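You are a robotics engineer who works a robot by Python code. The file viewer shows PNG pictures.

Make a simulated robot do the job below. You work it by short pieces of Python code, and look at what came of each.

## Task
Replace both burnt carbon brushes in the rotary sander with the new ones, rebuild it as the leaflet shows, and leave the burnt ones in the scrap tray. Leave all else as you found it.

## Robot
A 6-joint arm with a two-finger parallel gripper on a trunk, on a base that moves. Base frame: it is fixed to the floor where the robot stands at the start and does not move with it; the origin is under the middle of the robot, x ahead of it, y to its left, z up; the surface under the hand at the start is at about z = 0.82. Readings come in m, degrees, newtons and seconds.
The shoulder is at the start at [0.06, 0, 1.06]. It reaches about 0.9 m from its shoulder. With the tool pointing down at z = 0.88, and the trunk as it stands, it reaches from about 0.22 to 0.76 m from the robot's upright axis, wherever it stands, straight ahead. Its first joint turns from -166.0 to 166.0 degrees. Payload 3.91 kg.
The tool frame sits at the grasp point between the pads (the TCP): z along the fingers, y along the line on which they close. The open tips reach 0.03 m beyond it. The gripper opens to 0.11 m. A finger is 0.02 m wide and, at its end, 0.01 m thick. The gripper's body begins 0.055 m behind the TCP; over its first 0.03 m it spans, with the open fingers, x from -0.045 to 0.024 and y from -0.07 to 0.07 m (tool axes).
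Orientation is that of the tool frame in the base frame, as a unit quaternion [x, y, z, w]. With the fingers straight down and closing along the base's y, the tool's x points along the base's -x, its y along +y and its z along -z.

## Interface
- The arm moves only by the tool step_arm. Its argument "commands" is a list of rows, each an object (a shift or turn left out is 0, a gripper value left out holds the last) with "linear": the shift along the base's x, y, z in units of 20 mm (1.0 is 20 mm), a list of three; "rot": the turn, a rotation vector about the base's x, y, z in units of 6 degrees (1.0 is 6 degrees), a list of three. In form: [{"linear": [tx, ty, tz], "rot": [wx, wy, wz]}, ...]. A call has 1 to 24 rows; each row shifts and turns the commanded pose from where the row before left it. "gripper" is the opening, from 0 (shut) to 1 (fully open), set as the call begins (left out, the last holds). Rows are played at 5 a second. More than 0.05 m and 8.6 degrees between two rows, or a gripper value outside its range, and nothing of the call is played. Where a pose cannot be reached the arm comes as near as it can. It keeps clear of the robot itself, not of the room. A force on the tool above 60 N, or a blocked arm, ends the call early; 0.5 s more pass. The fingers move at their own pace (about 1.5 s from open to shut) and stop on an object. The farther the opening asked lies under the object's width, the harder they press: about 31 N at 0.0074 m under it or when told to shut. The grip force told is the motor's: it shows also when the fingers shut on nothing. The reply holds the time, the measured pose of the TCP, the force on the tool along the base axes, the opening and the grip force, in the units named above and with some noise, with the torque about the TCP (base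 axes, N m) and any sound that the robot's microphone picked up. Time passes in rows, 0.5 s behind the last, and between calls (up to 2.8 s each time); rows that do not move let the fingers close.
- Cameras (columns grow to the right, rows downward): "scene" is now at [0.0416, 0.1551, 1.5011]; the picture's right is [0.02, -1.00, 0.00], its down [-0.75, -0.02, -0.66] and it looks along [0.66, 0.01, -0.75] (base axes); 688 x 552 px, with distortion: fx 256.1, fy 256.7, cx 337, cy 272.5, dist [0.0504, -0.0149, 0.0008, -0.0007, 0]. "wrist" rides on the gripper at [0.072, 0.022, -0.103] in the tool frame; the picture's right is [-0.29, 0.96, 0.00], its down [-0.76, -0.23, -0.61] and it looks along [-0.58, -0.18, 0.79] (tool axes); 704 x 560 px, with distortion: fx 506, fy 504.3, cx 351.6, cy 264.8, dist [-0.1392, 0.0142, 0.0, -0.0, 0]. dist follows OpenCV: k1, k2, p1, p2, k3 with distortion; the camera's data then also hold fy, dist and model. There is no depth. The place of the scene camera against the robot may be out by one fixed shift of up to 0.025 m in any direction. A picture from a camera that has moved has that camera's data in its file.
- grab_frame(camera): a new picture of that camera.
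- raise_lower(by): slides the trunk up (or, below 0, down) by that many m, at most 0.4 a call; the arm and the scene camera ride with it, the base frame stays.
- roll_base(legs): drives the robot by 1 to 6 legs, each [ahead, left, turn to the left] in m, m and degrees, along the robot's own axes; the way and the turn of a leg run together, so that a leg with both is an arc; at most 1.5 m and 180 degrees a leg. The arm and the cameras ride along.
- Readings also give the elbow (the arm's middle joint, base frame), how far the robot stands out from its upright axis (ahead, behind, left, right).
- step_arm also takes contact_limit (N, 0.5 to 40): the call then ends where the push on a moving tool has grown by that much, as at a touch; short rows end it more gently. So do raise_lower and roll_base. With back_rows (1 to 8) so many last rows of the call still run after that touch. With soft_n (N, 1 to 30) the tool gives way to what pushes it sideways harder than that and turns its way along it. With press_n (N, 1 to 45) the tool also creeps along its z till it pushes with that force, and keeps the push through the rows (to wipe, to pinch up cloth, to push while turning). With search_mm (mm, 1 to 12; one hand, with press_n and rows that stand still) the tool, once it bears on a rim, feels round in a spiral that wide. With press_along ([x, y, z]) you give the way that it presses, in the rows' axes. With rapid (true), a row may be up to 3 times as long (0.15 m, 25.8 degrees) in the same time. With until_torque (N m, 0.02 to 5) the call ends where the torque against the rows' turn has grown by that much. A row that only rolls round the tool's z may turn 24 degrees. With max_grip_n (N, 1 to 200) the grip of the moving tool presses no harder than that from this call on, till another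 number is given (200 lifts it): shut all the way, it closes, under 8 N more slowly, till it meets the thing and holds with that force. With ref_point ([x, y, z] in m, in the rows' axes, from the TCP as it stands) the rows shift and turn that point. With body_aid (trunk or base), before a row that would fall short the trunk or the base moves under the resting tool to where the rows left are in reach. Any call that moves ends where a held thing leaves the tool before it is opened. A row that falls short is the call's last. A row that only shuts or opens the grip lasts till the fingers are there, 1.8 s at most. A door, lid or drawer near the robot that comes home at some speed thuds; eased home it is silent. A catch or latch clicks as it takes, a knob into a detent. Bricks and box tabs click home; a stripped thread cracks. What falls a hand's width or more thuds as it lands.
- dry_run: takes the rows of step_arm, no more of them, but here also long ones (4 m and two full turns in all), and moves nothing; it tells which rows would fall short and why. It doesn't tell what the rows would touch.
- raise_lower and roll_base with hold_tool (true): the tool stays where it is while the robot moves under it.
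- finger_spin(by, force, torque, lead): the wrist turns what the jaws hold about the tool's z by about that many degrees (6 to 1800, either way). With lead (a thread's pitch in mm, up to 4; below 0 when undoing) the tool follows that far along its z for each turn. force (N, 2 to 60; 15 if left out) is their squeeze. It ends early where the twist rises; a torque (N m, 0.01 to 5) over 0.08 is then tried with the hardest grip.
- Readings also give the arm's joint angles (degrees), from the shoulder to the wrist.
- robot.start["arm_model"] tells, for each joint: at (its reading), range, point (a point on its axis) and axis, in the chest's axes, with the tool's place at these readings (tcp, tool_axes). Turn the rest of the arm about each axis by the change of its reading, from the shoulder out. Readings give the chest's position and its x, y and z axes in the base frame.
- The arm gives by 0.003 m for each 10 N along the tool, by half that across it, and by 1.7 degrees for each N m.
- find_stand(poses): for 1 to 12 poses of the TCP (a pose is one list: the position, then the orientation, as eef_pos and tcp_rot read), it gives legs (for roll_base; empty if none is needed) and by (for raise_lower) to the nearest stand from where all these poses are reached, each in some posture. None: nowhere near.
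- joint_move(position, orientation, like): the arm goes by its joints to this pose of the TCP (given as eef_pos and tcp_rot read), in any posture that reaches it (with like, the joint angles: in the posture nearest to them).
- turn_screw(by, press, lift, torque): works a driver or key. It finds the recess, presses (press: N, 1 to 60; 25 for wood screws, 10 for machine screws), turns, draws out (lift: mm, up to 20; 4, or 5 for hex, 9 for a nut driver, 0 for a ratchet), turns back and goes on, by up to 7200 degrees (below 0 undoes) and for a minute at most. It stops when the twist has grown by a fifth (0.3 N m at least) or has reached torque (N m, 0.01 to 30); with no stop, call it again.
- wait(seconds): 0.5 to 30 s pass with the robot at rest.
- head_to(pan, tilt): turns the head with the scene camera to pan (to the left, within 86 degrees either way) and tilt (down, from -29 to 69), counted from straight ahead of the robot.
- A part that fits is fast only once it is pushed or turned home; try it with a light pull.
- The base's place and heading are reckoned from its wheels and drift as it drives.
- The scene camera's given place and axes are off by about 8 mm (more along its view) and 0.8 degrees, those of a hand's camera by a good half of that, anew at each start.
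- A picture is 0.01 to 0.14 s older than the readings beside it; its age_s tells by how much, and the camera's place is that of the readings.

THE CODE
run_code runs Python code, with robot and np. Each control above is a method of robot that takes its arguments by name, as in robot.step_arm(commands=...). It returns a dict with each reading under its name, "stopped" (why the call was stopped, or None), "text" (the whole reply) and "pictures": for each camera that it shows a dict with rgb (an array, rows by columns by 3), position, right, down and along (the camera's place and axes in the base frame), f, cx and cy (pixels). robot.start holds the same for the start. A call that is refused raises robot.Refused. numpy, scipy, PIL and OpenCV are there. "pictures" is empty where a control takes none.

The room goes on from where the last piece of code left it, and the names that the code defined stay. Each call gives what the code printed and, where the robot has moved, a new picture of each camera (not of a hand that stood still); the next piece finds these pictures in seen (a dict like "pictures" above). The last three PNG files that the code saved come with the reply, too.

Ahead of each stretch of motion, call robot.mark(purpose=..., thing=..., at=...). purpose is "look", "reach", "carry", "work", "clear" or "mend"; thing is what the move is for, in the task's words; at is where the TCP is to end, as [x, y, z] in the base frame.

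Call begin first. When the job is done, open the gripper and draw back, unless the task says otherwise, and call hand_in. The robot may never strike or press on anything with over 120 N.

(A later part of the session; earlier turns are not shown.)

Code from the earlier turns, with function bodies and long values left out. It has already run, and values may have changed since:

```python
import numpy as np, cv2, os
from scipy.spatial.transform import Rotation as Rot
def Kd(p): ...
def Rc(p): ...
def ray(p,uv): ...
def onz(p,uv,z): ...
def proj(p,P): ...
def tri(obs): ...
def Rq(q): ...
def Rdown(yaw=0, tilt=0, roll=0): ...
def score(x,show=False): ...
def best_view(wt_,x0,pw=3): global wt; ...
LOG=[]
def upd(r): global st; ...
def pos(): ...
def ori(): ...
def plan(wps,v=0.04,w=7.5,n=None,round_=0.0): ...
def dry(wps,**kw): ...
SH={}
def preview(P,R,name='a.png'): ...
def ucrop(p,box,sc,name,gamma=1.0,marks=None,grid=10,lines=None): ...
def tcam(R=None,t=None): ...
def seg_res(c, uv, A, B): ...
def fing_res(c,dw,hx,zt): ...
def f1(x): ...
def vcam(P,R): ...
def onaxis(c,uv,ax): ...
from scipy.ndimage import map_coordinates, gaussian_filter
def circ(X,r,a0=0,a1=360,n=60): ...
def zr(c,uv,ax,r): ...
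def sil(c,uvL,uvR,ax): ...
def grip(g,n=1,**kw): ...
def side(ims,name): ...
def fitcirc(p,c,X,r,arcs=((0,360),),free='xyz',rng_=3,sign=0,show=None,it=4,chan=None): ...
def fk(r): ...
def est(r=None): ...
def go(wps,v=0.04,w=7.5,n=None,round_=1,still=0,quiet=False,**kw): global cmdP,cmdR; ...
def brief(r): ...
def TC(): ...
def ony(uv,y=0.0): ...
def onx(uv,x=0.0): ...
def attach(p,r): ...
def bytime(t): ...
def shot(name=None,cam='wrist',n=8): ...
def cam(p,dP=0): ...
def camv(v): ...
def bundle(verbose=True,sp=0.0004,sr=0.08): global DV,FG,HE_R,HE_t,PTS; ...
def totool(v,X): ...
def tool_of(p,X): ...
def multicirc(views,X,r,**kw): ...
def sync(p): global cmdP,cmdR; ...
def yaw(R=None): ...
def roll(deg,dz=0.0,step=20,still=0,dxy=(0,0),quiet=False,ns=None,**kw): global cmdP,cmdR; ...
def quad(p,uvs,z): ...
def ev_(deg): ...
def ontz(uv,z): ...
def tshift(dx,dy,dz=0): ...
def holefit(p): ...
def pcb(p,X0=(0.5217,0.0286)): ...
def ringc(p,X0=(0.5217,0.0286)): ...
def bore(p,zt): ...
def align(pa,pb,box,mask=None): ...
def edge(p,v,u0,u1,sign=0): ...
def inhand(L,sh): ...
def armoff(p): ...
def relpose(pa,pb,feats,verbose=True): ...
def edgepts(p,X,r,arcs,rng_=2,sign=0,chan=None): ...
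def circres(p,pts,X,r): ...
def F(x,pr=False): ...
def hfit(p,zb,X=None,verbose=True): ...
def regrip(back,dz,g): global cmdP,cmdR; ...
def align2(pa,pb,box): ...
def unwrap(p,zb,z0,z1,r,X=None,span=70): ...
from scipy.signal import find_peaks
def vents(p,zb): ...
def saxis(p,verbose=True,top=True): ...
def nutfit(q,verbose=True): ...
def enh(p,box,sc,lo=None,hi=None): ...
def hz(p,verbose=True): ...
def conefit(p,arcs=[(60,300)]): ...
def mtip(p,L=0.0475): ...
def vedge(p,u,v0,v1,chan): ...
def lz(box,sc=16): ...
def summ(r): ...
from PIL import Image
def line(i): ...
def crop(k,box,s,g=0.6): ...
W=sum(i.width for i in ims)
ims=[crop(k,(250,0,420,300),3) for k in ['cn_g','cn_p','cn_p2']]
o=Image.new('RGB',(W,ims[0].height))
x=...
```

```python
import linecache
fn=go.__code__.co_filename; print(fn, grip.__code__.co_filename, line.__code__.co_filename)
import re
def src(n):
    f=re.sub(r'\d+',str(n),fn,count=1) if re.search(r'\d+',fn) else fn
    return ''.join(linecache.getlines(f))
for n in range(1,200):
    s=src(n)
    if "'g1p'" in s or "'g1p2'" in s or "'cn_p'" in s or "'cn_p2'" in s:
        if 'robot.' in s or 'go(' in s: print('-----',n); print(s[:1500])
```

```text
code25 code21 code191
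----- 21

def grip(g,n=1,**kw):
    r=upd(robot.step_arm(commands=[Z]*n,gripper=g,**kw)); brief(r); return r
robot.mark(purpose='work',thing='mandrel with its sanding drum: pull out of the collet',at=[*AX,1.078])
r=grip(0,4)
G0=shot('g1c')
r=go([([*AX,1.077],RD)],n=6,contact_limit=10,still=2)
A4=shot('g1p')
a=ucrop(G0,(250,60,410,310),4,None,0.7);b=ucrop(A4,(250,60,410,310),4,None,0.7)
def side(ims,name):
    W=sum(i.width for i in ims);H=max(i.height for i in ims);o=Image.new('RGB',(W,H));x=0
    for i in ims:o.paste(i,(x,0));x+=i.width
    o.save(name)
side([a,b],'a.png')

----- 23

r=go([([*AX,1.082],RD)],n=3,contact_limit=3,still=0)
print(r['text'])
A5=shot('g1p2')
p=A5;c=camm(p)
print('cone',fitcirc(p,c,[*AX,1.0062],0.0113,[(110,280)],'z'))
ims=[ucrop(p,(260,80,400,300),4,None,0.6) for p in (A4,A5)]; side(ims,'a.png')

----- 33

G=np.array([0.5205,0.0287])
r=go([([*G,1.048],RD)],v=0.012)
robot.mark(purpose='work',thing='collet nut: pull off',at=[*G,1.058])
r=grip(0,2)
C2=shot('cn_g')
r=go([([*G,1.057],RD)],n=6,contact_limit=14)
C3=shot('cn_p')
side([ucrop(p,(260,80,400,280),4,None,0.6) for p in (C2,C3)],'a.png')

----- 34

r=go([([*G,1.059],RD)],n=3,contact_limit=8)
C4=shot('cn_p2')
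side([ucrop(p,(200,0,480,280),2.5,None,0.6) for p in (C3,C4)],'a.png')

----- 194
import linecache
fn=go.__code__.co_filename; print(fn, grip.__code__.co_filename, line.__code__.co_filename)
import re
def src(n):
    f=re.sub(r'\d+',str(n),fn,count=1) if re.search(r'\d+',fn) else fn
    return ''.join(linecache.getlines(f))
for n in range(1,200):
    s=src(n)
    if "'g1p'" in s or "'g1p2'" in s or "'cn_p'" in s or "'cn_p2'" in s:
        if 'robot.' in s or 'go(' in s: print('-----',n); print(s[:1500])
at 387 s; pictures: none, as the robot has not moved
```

```python
def row(keys,box,s,name,g=0.6):
    ims=[crop(k,box,s,g) for k in keys]
    o=Image.new('RGB',(sum(i.width for i in ims),ims[0].height)); x=0
    for i in ims: o.paste(i,(x,0)); x+=i.width
    o.save(name)
row(['g1','g1c','g1p','g1p2'],(280,90,380,300),4,'a.png')
row(['m_in2','m_press','m_pull','m_hov4'],(280,90,380,300),4,'b.png')
for k in ['g1','g1c','g1p','g1p2','m_in2','m_press','m_pull','m_hov4']: print(k,SH[k]['estP'].round(4),SH[k]['measP'].round(4),SH[k]['width'],SH[k].get('age_s'))
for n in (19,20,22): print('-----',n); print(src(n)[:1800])
```

```text
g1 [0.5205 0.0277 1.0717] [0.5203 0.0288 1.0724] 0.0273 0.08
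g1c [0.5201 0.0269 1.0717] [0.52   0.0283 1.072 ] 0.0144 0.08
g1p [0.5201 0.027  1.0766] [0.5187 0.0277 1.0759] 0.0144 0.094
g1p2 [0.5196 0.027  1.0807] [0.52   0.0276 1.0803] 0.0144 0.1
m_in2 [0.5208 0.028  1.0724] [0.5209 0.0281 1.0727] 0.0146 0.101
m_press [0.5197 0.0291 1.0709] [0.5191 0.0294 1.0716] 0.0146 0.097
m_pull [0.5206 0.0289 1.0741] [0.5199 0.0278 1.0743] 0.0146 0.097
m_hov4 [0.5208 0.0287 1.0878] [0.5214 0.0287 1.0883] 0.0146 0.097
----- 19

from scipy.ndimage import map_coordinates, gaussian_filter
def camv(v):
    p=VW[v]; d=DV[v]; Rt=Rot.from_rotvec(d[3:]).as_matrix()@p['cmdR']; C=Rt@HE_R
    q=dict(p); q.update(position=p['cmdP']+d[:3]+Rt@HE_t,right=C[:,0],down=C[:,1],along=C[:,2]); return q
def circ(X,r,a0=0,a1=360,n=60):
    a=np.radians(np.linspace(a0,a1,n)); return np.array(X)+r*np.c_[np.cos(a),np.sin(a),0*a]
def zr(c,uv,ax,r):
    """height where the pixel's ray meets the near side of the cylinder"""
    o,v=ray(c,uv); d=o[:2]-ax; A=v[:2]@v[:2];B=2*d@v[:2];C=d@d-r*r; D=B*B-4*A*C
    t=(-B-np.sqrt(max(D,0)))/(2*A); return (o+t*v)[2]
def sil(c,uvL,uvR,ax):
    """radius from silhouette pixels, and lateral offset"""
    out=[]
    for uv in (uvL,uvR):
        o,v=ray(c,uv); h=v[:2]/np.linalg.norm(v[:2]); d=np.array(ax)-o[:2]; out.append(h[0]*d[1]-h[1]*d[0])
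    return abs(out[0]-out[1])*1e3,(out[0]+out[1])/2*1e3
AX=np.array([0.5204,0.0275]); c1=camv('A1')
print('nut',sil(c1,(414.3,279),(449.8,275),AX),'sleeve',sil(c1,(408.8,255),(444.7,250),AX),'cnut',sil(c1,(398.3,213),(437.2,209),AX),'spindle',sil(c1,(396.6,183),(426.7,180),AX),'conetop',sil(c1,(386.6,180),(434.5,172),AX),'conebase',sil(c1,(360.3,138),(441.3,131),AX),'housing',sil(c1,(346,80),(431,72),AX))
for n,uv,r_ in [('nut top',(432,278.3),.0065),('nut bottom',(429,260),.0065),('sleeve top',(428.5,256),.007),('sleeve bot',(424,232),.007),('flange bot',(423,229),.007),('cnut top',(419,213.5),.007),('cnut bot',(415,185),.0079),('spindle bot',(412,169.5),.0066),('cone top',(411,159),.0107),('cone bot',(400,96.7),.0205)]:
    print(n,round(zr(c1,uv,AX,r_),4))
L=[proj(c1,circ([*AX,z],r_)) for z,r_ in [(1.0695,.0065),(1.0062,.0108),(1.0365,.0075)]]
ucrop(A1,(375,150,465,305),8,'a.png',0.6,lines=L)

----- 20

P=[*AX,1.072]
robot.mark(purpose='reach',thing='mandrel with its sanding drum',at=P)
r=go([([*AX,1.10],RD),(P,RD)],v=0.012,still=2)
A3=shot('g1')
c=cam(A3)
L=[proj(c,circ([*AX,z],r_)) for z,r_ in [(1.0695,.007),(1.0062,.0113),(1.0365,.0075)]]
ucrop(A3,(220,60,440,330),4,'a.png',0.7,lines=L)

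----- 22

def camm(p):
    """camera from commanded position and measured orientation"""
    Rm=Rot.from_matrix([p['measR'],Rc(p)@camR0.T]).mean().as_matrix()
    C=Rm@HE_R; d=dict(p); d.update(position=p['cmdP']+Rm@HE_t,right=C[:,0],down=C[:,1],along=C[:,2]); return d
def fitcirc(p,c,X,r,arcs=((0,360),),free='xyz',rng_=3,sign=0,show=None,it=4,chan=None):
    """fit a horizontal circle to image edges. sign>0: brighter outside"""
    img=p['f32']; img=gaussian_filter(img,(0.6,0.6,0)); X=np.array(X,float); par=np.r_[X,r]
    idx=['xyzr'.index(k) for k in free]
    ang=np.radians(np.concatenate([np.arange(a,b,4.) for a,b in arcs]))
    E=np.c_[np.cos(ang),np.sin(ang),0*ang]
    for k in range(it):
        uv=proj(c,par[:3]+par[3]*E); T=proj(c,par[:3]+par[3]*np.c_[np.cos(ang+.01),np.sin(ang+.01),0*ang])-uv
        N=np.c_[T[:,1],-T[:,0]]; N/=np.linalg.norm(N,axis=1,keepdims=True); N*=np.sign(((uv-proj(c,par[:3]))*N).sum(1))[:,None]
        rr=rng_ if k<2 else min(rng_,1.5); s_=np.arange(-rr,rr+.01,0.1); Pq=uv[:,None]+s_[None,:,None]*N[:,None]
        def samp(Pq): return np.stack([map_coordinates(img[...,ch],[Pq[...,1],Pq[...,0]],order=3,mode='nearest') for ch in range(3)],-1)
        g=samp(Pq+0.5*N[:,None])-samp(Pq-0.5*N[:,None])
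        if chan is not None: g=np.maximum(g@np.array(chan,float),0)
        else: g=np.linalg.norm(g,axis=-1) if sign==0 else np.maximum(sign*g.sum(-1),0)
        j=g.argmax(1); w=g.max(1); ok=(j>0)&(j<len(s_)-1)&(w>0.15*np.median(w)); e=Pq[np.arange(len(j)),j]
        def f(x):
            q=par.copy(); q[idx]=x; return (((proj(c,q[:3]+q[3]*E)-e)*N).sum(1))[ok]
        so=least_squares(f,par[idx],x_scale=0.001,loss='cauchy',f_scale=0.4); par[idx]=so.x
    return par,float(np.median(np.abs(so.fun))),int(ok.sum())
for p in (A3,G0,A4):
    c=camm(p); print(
at 387 s; pictures: a.png, b.png
```

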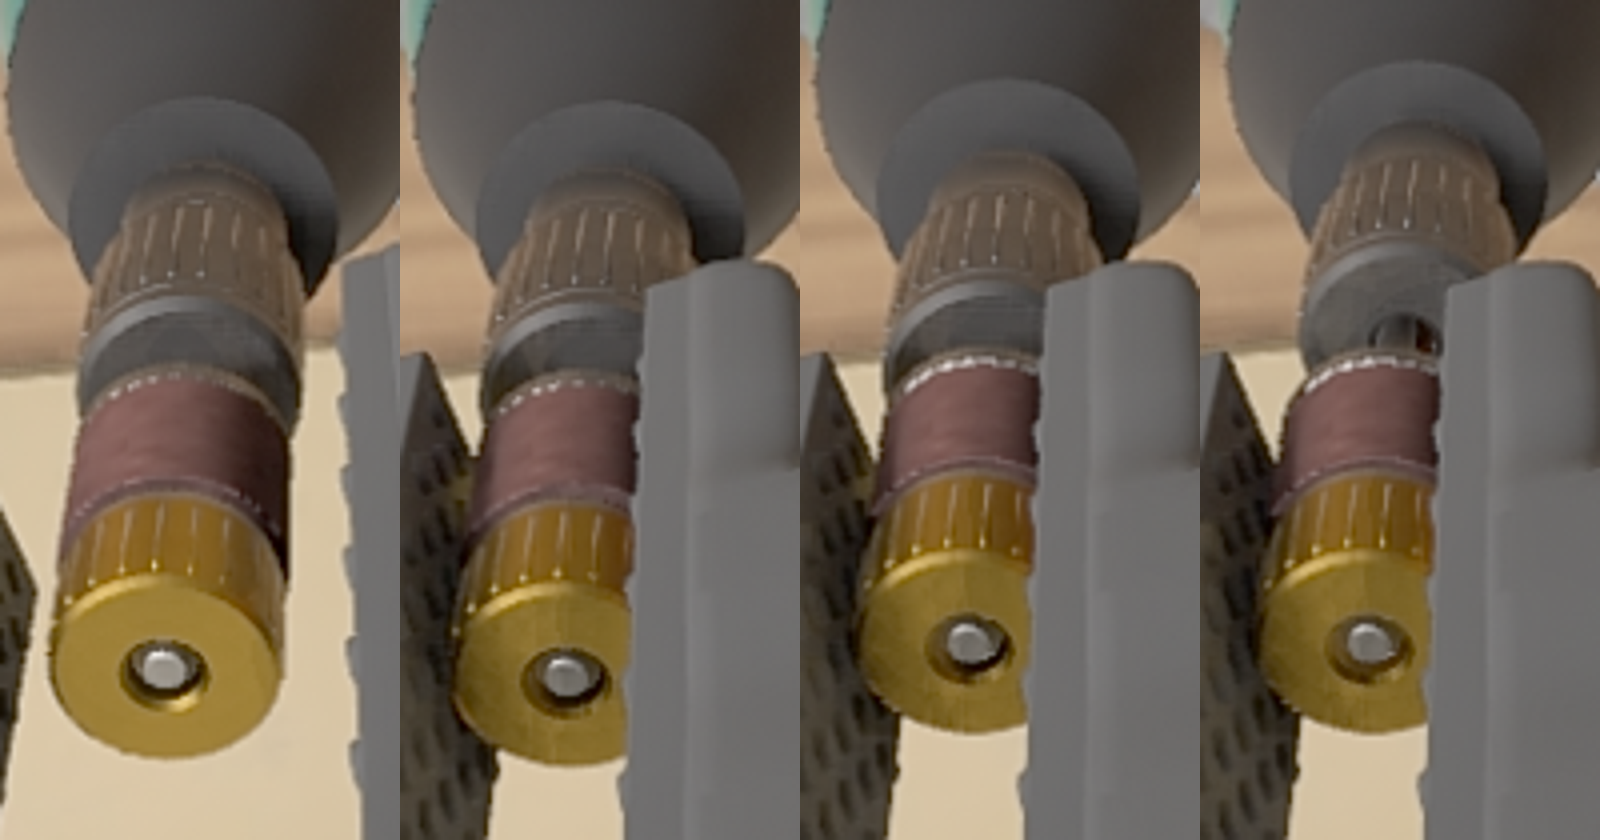

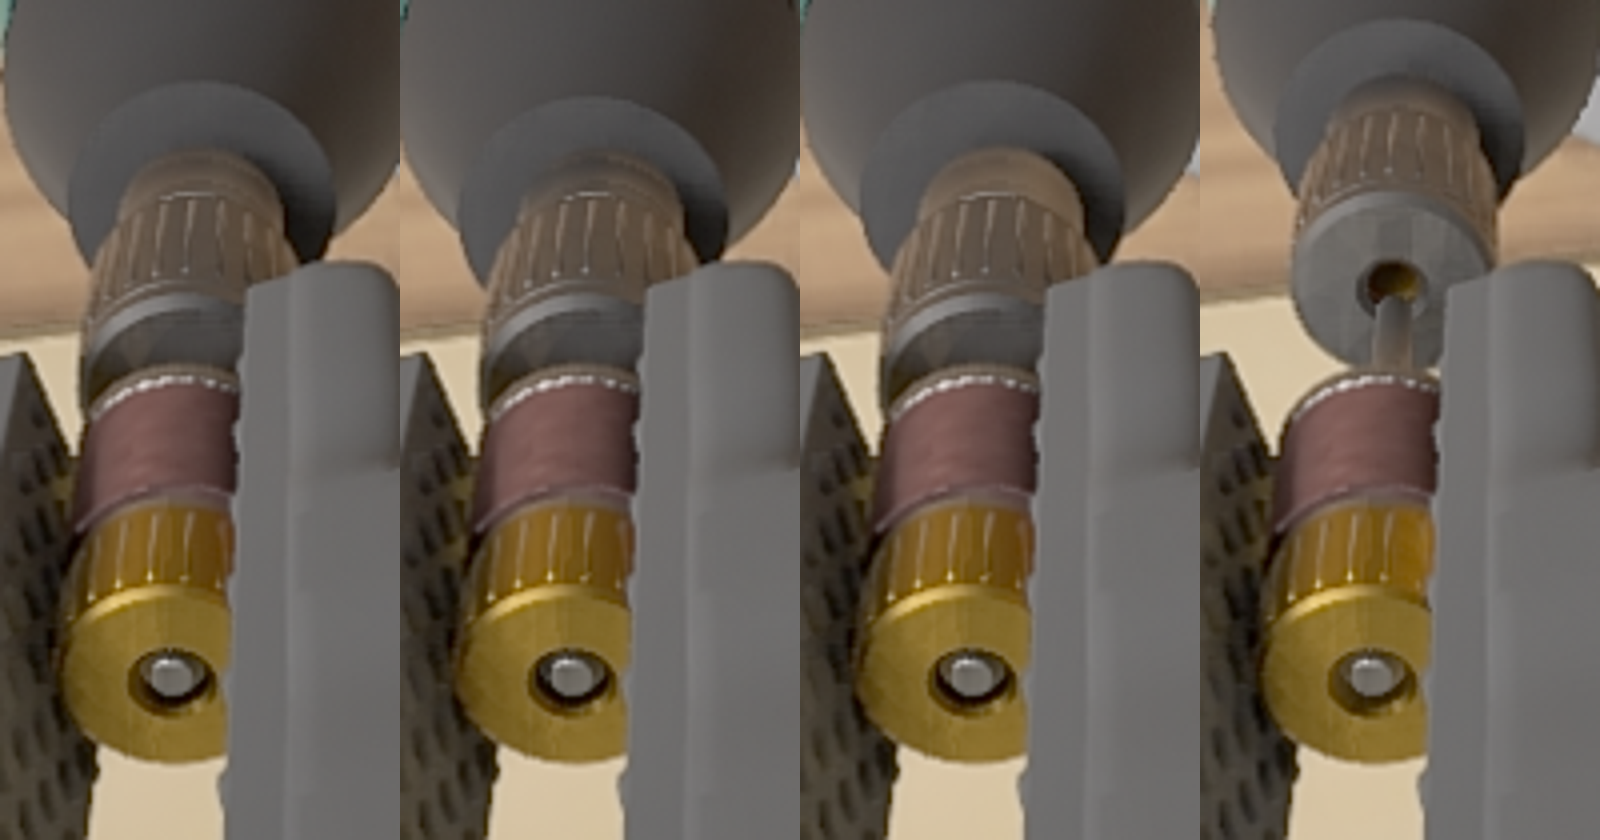

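```python
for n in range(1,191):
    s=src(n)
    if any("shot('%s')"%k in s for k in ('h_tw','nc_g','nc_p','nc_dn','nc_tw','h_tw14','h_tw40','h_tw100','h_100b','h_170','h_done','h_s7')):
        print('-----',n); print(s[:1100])
for k in ['h_g','h_tw','nc_at','nc_g','nc_p','nc_dn','nc_tw','h_tw14','h_tw40','h_tw100','h_100b','h_170','h_back0']:
    if k in SH: 
        q=SH[k]['estR']; print(k,SH[k]['estP'].round(4),round(np.degrees(np.arctan2(-q[0,1],q[1,1])),1),SH[k]['width'])
```

```text
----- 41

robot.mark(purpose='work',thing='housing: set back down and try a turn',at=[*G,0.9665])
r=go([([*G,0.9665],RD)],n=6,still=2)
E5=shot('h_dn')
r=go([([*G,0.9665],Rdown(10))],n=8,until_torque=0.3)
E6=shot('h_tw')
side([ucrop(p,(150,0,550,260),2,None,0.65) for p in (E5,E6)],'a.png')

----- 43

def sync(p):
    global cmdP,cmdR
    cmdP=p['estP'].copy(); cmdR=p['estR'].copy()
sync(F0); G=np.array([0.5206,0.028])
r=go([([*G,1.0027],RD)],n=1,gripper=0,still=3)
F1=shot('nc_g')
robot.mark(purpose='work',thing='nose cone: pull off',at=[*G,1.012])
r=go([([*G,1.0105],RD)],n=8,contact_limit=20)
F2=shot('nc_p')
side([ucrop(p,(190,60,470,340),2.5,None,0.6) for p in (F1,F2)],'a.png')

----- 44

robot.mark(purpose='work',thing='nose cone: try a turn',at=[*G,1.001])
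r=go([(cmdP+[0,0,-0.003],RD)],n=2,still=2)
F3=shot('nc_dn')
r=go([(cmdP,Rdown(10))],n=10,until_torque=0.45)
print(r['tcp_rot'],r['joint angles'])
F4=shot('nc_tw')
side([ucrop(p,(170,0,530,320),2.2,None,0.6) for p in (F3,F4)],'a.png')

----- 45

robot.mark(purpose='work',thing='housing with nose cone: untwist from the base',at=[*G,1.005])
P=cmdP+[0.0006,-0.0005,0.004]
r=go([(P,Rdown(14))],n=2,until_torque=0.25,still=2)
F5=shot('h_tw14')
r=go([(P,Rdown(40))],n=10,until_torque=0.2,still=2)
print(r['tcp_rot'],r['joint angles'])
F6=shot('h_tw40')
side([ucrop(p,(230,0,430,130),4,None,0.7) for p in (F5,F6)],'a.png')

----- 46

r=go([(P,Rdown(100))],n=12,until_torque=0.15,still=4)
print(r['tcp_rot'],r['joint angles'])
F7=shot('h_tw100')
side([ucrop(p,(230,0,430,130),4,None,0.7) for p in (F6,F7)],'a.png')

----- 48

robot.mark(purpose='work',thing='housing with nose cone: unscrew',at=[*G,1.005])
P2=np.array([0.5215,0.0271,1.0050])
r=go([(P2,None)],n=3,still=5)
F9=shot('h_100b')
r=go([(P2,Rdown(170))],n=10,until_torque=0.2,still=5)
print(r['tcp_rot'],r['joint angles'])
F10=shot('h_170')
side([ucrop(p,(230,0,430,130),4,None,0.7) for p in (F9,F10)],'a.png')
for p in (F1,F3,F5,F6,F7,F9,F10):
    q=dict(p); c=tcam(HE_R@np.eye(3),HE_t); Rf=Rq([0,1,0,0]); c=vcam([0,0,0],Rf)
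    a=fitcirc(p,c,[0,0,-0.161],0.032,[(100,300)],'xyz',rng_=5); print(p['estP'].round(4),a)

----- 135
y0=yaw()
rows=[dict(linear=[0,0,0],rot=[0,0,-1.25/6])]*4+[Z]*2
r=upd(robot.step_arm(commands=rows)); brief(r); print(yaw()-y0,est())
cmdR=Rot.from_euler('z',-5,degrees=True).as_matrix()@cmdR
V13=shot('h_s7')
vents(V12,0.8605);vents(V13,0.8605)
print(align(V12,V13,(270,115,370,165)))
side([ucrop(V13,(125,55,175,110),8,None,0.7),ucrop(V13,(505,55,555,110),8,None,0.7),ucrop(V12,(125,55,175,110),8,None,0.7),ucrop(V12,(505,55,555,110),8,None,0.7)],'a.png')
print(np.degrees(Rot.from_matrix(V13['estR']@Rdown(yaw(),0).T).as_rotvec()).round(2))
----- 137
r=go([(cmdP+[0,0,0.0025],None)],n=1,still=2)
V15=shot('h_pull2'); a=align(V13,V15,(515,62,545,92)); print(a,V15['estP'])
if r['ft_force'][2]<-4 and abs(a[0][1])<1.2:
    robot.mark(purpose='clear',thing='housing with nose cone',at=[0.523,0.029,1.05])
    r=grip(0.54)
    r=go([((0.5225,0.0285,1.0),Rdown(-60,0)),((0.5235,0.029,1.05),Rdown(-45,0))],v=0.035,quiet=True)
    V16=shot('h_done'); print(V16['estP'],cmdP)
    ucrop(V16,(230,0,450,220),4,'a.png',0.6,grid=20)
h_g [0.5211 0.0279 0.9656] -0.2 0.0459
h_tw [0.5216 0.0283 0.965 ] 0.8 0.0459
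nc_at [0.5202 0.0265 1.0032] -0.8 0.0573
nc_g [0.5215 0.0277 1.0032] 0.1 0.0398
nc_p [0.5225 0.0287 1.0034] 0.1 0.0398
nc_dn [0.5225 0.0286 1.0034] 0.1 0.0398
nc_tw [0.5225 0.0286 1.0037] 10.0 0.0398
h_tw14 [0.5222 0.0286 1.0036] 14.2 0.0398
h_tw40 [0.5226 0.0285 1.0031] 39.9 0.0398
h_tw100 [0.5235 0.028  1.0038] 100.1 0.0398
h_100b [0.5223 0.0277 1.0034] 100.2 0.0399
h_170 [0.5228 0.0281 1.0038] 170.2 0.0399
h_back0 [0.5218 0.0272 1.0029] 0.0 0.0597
at 387 s; pictures: none, as the robot has not moved
```

```python
row(['cn_g','nc_dn','nc_tw','h_tw40','h_tw100','h_170'],(240,0,420,240),2,'a.png',0.55)
row(['cn_g','sp_press','m_press','cn_free_m162'],(260,0,400,200),3,'b.png',0.55)
```

```text
at 387 s; pictures: b.png
```

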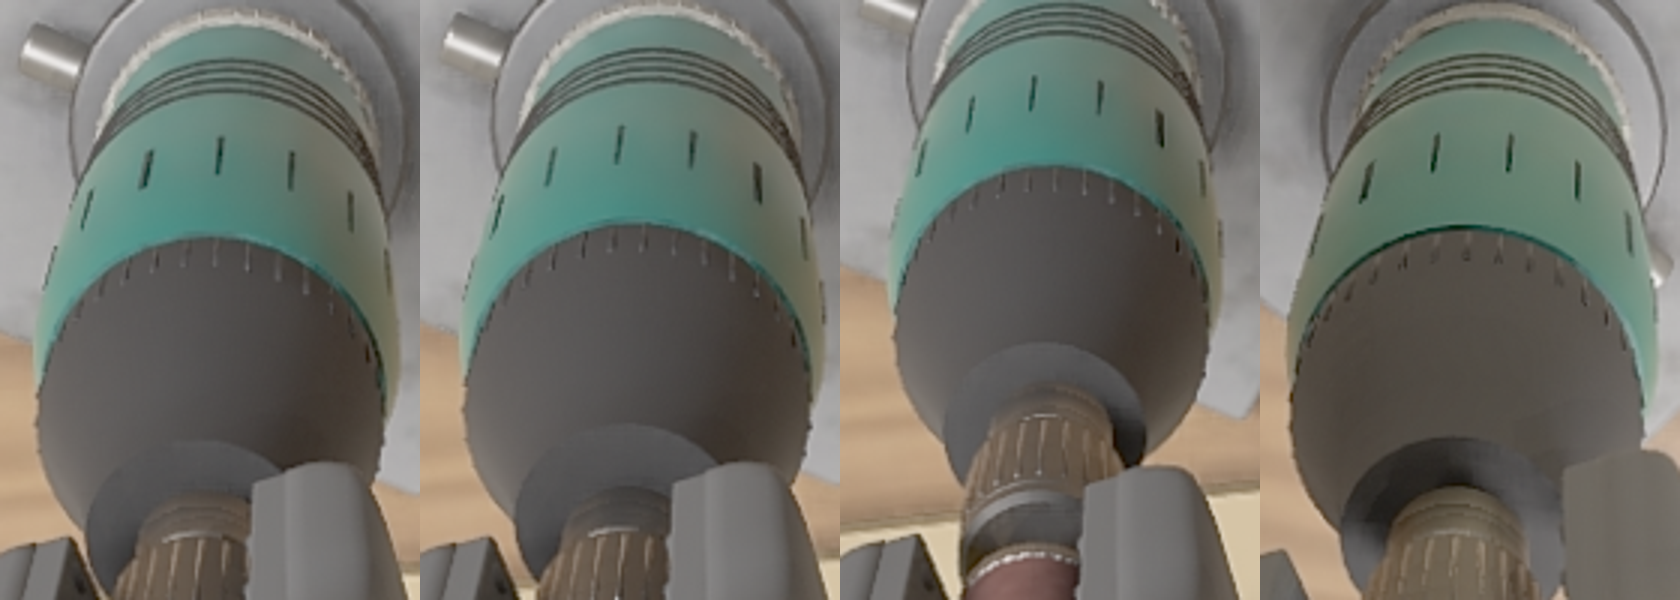

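```python
row(['nc_dn','nc_tw','h_tw14'],(200,0,470,250),2,'c.png',0.55)
row(['h_tw40','h_tw100','h_170'],(200,0,470,250),2,'d.png',0.55)
```

```text
at 387 s; pictures: c.png, d.png
```

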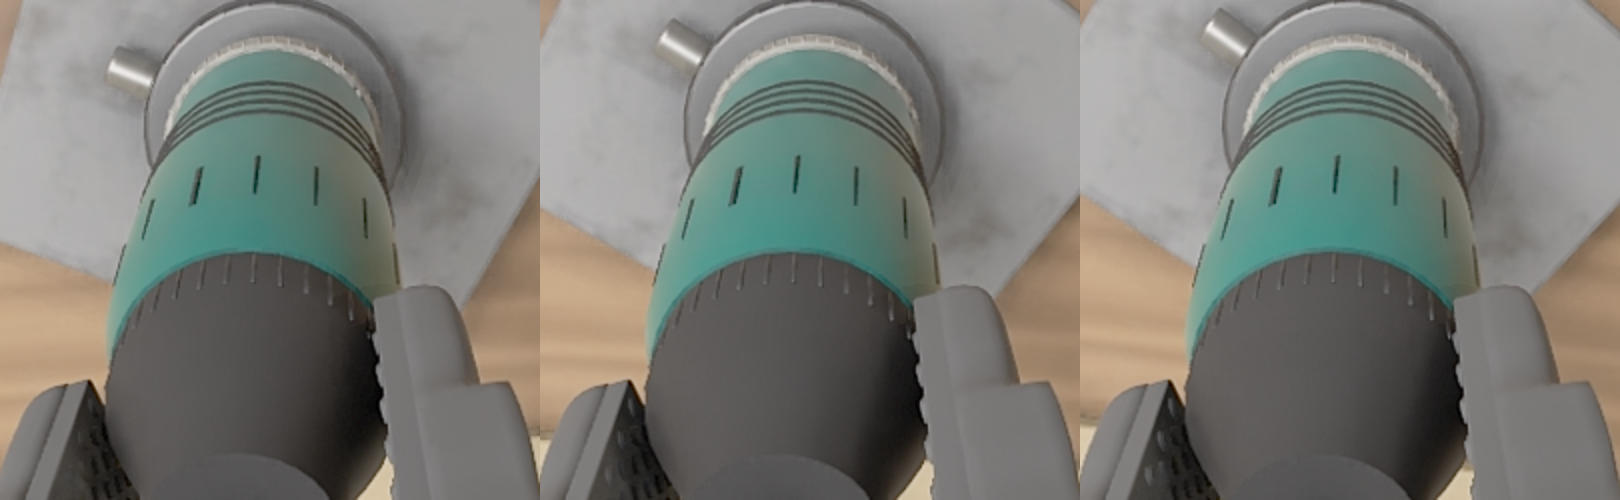

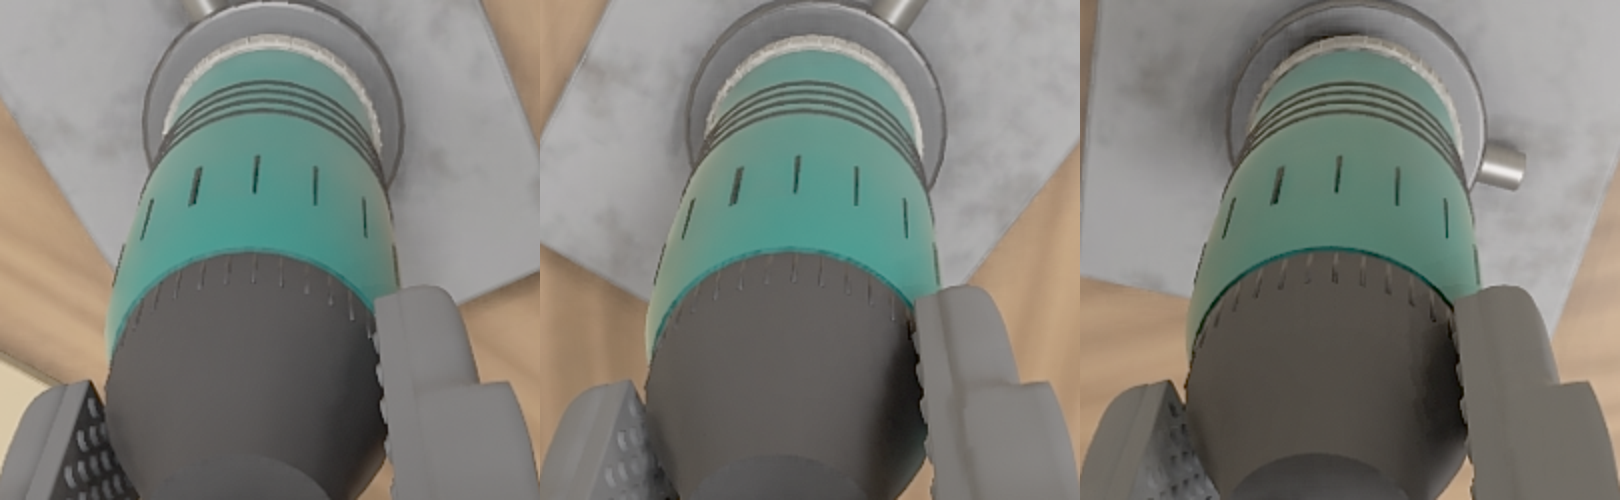

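```python
def slots(k,zb=0.8605):
    p=SH[k]; ang,im=unwrap(p,zb,0.082,0.090,0.0232,span=65)
    g=im[...,1].mean(0); g=1-g/gaussian_filter(g,25); gs=gaussian_filter(g,2)
    pk,_=find_peaks(gs,height=0.05,distance=40)
    out=[]
    for j in pk:
        a,b=max(0,j-15),min(len(g),j+16); w=np.clip(g[a:b],0,None)
        out.append('%.1f(%.2f)'%((ang[a:b]@w/w.sum())%360,w.sum()*0.2))
    print(k,round(yaw(p['estR']),1),' '.join(out))
for k in ['cn_g','cn_p2','cn_up','h_at','h_g','h_tw','nc_at']: 
    try: slots(k)
    except Exception as e: print(k,e)
print()
for k in ['h_done','sp_press','sp_pull3','m_press','cn_tw1','cn_tw2','cn_free_m162','top_hov','top_unl']:
    try: slots(k)
    except Exception as e: print(k,e)
print()
for k in ['h_back0','h_g2','h_330','h_498','h_658','h_758','h_s1','h_s2','h_s2a','h_s3','h_s3a','h_s4','h_s5','h_s6','h_s7']:
    try: slots(k,0.8605+{'h_back0':.0014,'h_330':.003,'h_498':.004,'h_658':.0055,'h_758':.006,'h_s1':.004,'h_s2':.002,'h_s2a':.004,'h_s3a':.002}.get(k,0))
    except Exception as e: print(k,e)
```

```text
cn_g -0.1 115.4(1.10) 139.0(0.97) 162.1(1.06) 185.6(1.69) 210.8(1.04)
cn_p2 -0.1 115.8(0.96) 139.0(0.99) 162.1(1.00) 185.6(1.66) 210.7(1.07)
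cn_up -0.2 115.3(0.99) 138.9(0.94) 162.0(1.04) 185.5(1.62) 210.5(0.97)
h_at -0.1 115.7(1.30) 139.2(1.10) 162.2(1.26) 185.6(1.86) 210.9(1.27)
h_g -0.2 107.2(2.35) 115.2(1.58) 139.0(1.15) 162.1(1.28) 185.6(1.87) 211.3(1.32)
h_tw 0.8 109.1(2.40) 116.7(1.51) 140.3(1.15) 163.2(1.25) 186.6(1.87) 211.9(1.28)
nc_at -0.8 116.3(1.08) 139.8(1.16) 162.8(1.21) 186.3(1.81) 211.7(1.15)

h_done -44.5 54.7(0.28) 78.9(0.97) 101.8(1.15) 124.9(1.98) 148.9(0.99) 174.4(0.65)
sp_press -0.3 122.9(1.97) 146.8(1.03) 169.9(0.88) 193.2(0.93) 218.8(1.30)
sp_pull3 -0.3 98.8(0.56) 123.1(2.04) 146.9(1.00) 170.0(0.91) 193.3(0.94) 219.2(1.18)
m_press -0.3 122.8(2.18) 146.6(0.89) 169.9(0.92) 193.0(0.91) 218.1(1.18)
cn_tw1 -162.2 301.9(1.50) 326.4(1.10) 349.4(1.04) 12.4(1.15) 36.1(1.93) 62.8(0.46)
cn_tw2 162.2 280.1(0.92) 304.3(1.68) 327.6(1.02) 350.8(0.88) 15.3(0.82)
cn_free_m162 -161.9 301.4(1.26) 326.2(1.24) 349.4(1.09) 12.4(1.12) 36.1(1.88) 63.1(0.49)
top_hov -134.8 325.3(0.46) 348.9(0.79) 12.1(0.91) 35.6(1.84) 59.6(1.03) 84.9(0.69)
top_unl -135.3 324.6(0.29) 348.2(0.96) 11.6(1.00) 35.3(1.86) 59.3(1.05) 84.8(0.63)

h_back0 0.0 105.3(1.04) 129.2(1.20) 152.1(1.22) 175.4(1.84) 199.5(1.06) 225.9(0.44)
h_g2 0.2 108.5(1.47) 115.6(0.39) 125.5(0.27) 135.2(0.25) 144.5(0.15) 153.9(0.26) 162.5(0.25) 170.8(0.32) 178.7(0.37) 192.3(0.65) 211.0(2.03)
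h_330 0.3 110.0(2.59) 133.1(1.40) 155.8(1.94) 178.9(1.07) 202.2(1.05)
h_498 168.2 277.7(1.65) 300.9(1.11) 323.9(1.82) 347.0(1.14) 10.4(1.13)
h_658 -0.0 110.0(2.08) 123.6(2.02) 146.3(1.15) 168.8(1.05) 191.6(1.11) 216.4(1.78)
h_758 99.9 205.6(2.63) 221.9(1.81) 245.4(1.14) 268.4(1.03) 291.6(1.09) 317.5(1.96)
h_s1 -162.9 305.0(2.06) 320.6(1.71) 343.1(1.21) 5.4(1.06) 27.7(1.14) 50.9(1.82)
h_s2 -162.7 306.1(2.09) 329.6(1.07) 352.4(1.81) 15.1(1.15) 37.8(1.11) 62.2(0.71)
h_s2a 165.2 275.6(1.99) 298.5(1.09) 321.2(1.78) 344.3(1.16) 7.9(1.16)
h_s3 -55.6 51.2(1.44) 63.4(1.28) 86.7(1.16) 109.6(1.36) 132.8(1.86) 159.0(1.34)
h_s3a 77.0 184.9(2.50) 195.2(0.77) 217.6(0.99) 240.2(1.12) 263.5(1.86) 288.5(1.47)
h_s4 -56.9 49.4(1.32) 61.5(1.29) 85.0(1.11) 108.2(1.37) 131.5(1.87) 157.9(1.36)
h_s5 -59.5 48.7(2.06) 62.4(1.24) 85.2(1.22) 108.1(1.37) 131.7(1.90) 160.8(1.32)
h_s6 -61.2 47.1(2.09) 60.8(1.24) 83.6(1.20) 106.4(1.38) 130.0(1.93) 158.7(1.38)
h_s7 -66.2 41.3(2.29) 58.0(1.21) 80.7(1.13) 103.6(1.37) 127.4(2.04) 158.1(0.70)
at 387 s; pictures: none, as the robot has not moved
```

```python
def around(k,X,half=40,s=8,g=0.55):
    p=SH[k]; u,v=proj(cam(p),np.array(X,float)).reshape(-1)[:2]
    box=(int(u-half),int(v-half),int(u+half),int(v+half)); return crop(k,box,s,g)
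def rowX(keys,X,half,s,name,g=0.55):
    ims=[around(k,X,half,s,g) for k in keys]
    o=Image.new('RGB',(sum(i.width for i in ims),ims[0].height)); x=0
    for i in ims: o.paste(i,(x,0)); x+=i.width
    o.save(name)
for k in ['cn_up','h_pre','h_at','nc_at','h_back0','h_done','sp_hov2','sp_hov3','sp_hov4','sp_hov5','sp_hov6','h_s7']:
    print(k,SH[k]['estP'].round(4),round(yaw(SH[k]['estR']),1))
rowX(['cn_up','h_pre','nc_at'],[0.5215,0.028,1.010],45,6,'a.png')
rowX(['sp_hov5','h_done','sp_hov2'],[0.5215,0.028,1.010],45,6,'b.png')
```

```text
cn_up [0.5194 0.0295 1.0802] -0.2
h_pre [0.5186 0.028  1.03  ] -0.1
h_at [0.5203 0.0274 0.9659] -0.1
nc_at [0.5202 0.0265 1.0032] -0.8
h_back0 [0.5218 0.0272 1.0029] 0.0
h_done [0.5244 0.0294 1.0477] -44.5
sp_hov2 [0.5202 0.0284 1.0817] -0.3
sp_hov3 [0.5216 0.0282 1.0611] -0.3
sp_hov4 [0.5213 0.0284 1.0607] -0.4
sp_hov5 [0.5225 0.0283 1.0774] -0.3
sp_hov6 [0.5216 0.0287 1.0572] -0.3
h_s7 [0.5227 0.0273 0.9651] -66.2
at 387 s; pictures: a.png, b.png
```

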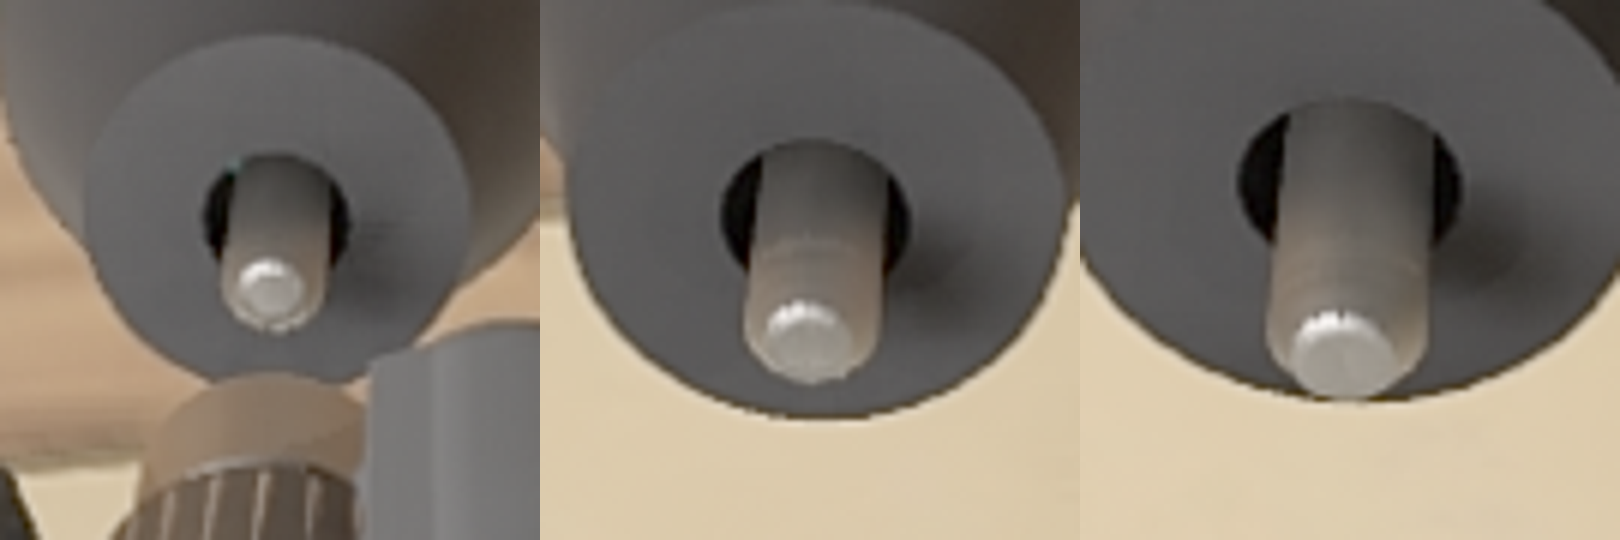

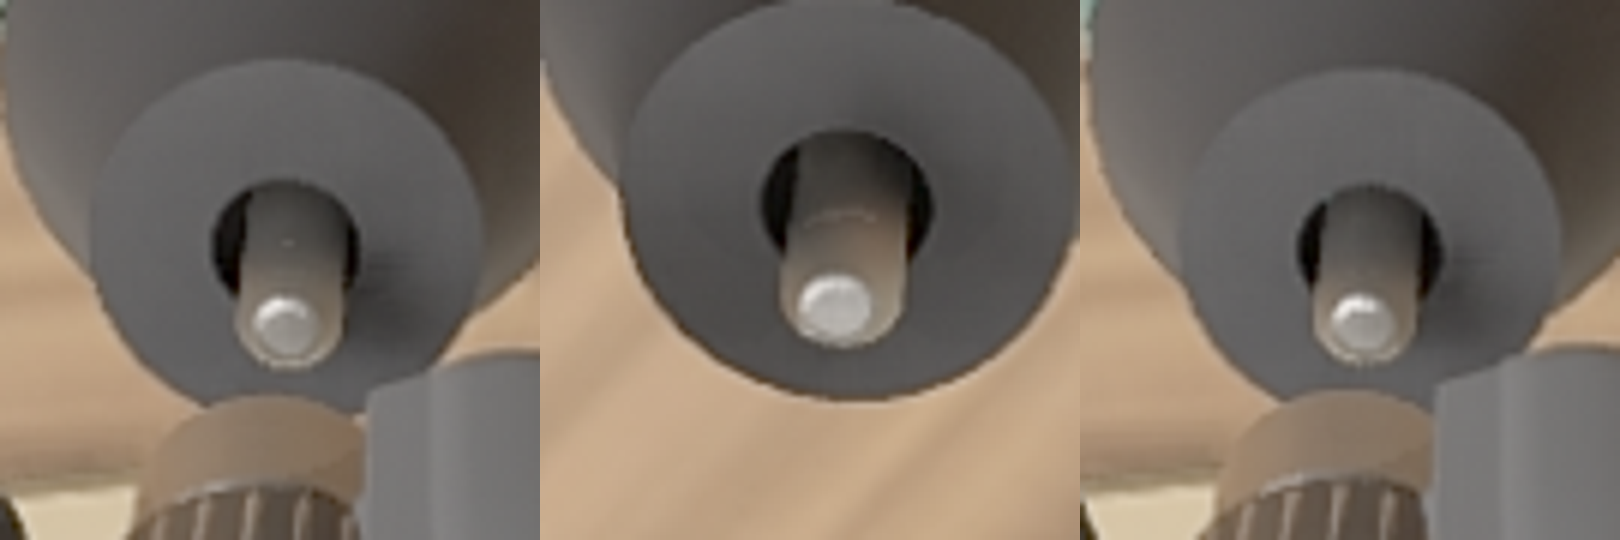

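```python
def around(k,X,half=40,s=8,g=0.55,st_=False):
    p=SH[k]; u,v=proj(cam(p),np.array(X,float)).reshape(-1)[:2]
    box=(int(u-half),int(v-half),int(u+half),int(v+half)); im=crop(k,box,s,g)
    if st_:
        a=np.asarray(im).astype(float); a=a+2.5*(a-gaussian_filter(a,(12,12,0))); im=Image.fromarray(np.clip(a,0,255).astype(np.uint8))
    return im
def rowX(keys,X,half,s,name,g=0.55,st_=False):
    ims=[around(k,X,half,s,g,st_) for k in keys]
    o=Image.new('RGB',(sum(i.width for i in ims),ims[0].height)); x=0
    for i in ims: o.paste(i,(x,0)); x+=i.width
    o.save(name)
rowX(['nc_at','h_at','h_s7'],[0.5215,0.028,1.010],45,6,'a.png',0.6,True)
rowX(['a_at','a_rel','a_rel2'],[0.5215,0.028,1.006],45,6,'b.png',0.6,True)
for k in ['a_at','a_rel','a_rel2','a_pre']: print(k,SH[k]['estP'].round(4))
```

```text
a_at [0.522  0.0285 0.9963]
a_rel [ 0.795  -0.1451  0.9593]
a_rel2 [0.5202 0.0286 0.9965]
a_pre [0.507  0.0312 1.0501]
at 387 s; pictures: a.png, b.png
```

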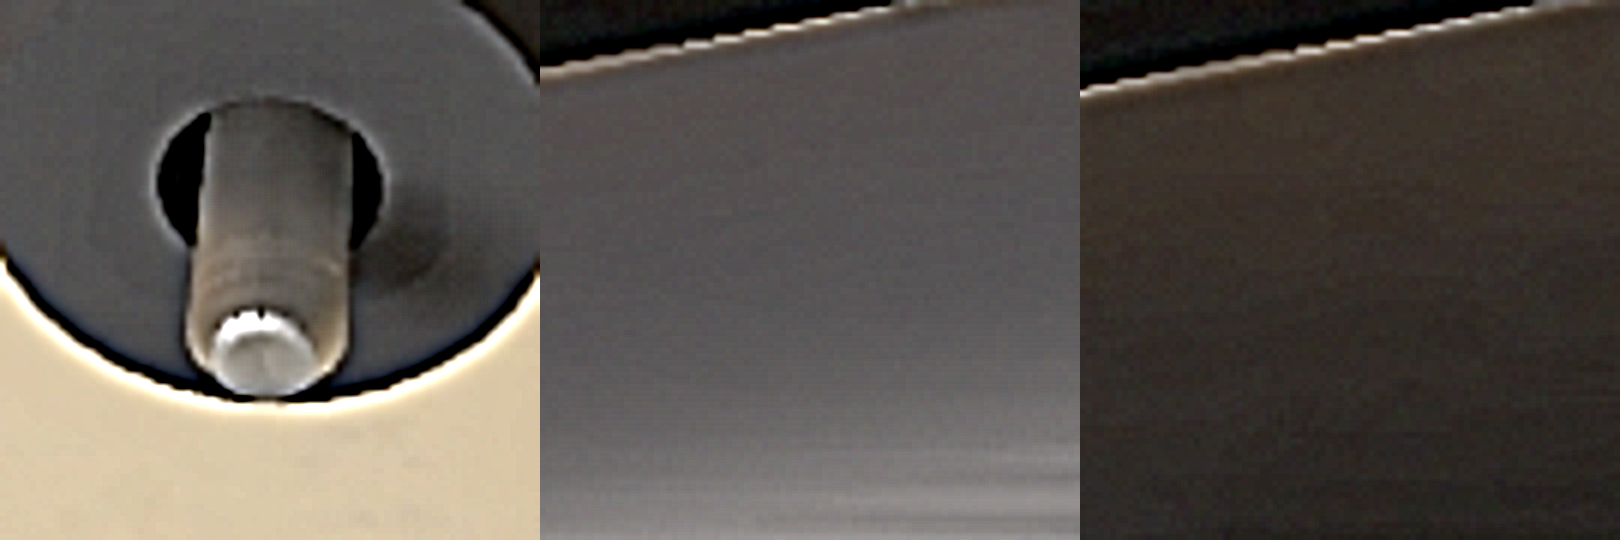

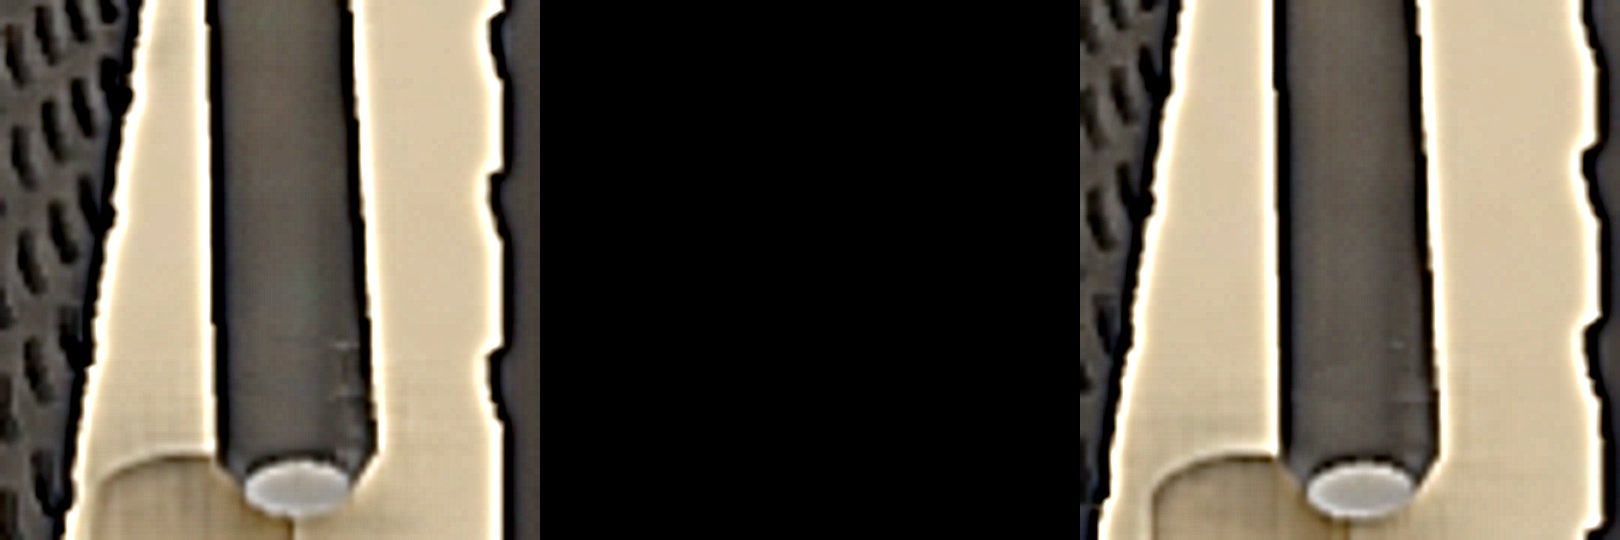

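```python
for k in ['br_v1','br_v2','s_at','s_left2','s_up','a_left','b1_left','a_at2','a_g','a_g2','a_in3','m_hov','m_hov3','m_in']:
    print(k,SH[k]['estP'].round(4),round(yaw(SH[k]['estR']),1))
rowX(['br_v1','br_v2','b1_left'],[0.5215,0.028,0.872],90,3,'a.png',0.6,False)
ims=[crop('a_g',(290,250,400,370),5,0.45),crop('a_at',(290,250,400,370),5,0.45),crop('a_at2',(290,250,400,370),5,0.45)]
o=Image.new('RGB',(1650,600))
for i,im in enumerate(ims): o.paste(im,(550*i,0))
o.save('b.png')
```

```text
br_v1 [0.535  0.0194 0.9492] 26.1
br_v2 [0.5138 0.021  0.9315] 50.4
s_at [0.5199 0.0293 0.9383] -0.1
s_left2 [0.5225 0.0291 0.9728] -0.0
s_up [0.5209 0.0304 0.9666] 0.4
a_left [ 0.7799 -0.142   1.019 ] -10.8
b1_left [0.5098 0.0137 0.9343] 50.3
a_at2 [ 0.7946 -0.1456  0.9592] -10.8
a_g [0.5211 0.029  0.9966] -11.1
a_g2 [ 0.7944 -0.1455  0.9588] -10.7
a_in3 [0.5205 0.0286 0.9974] -10.8
m_hov [0.6791 0.0408 0.9087] -0.2
m_hov3 [0.5216 0.0281 1.1027] -0.3
m_in [0.6787 0.0402 0.8812] -0.1
at 387 s; pictures: a.png, b.png
```

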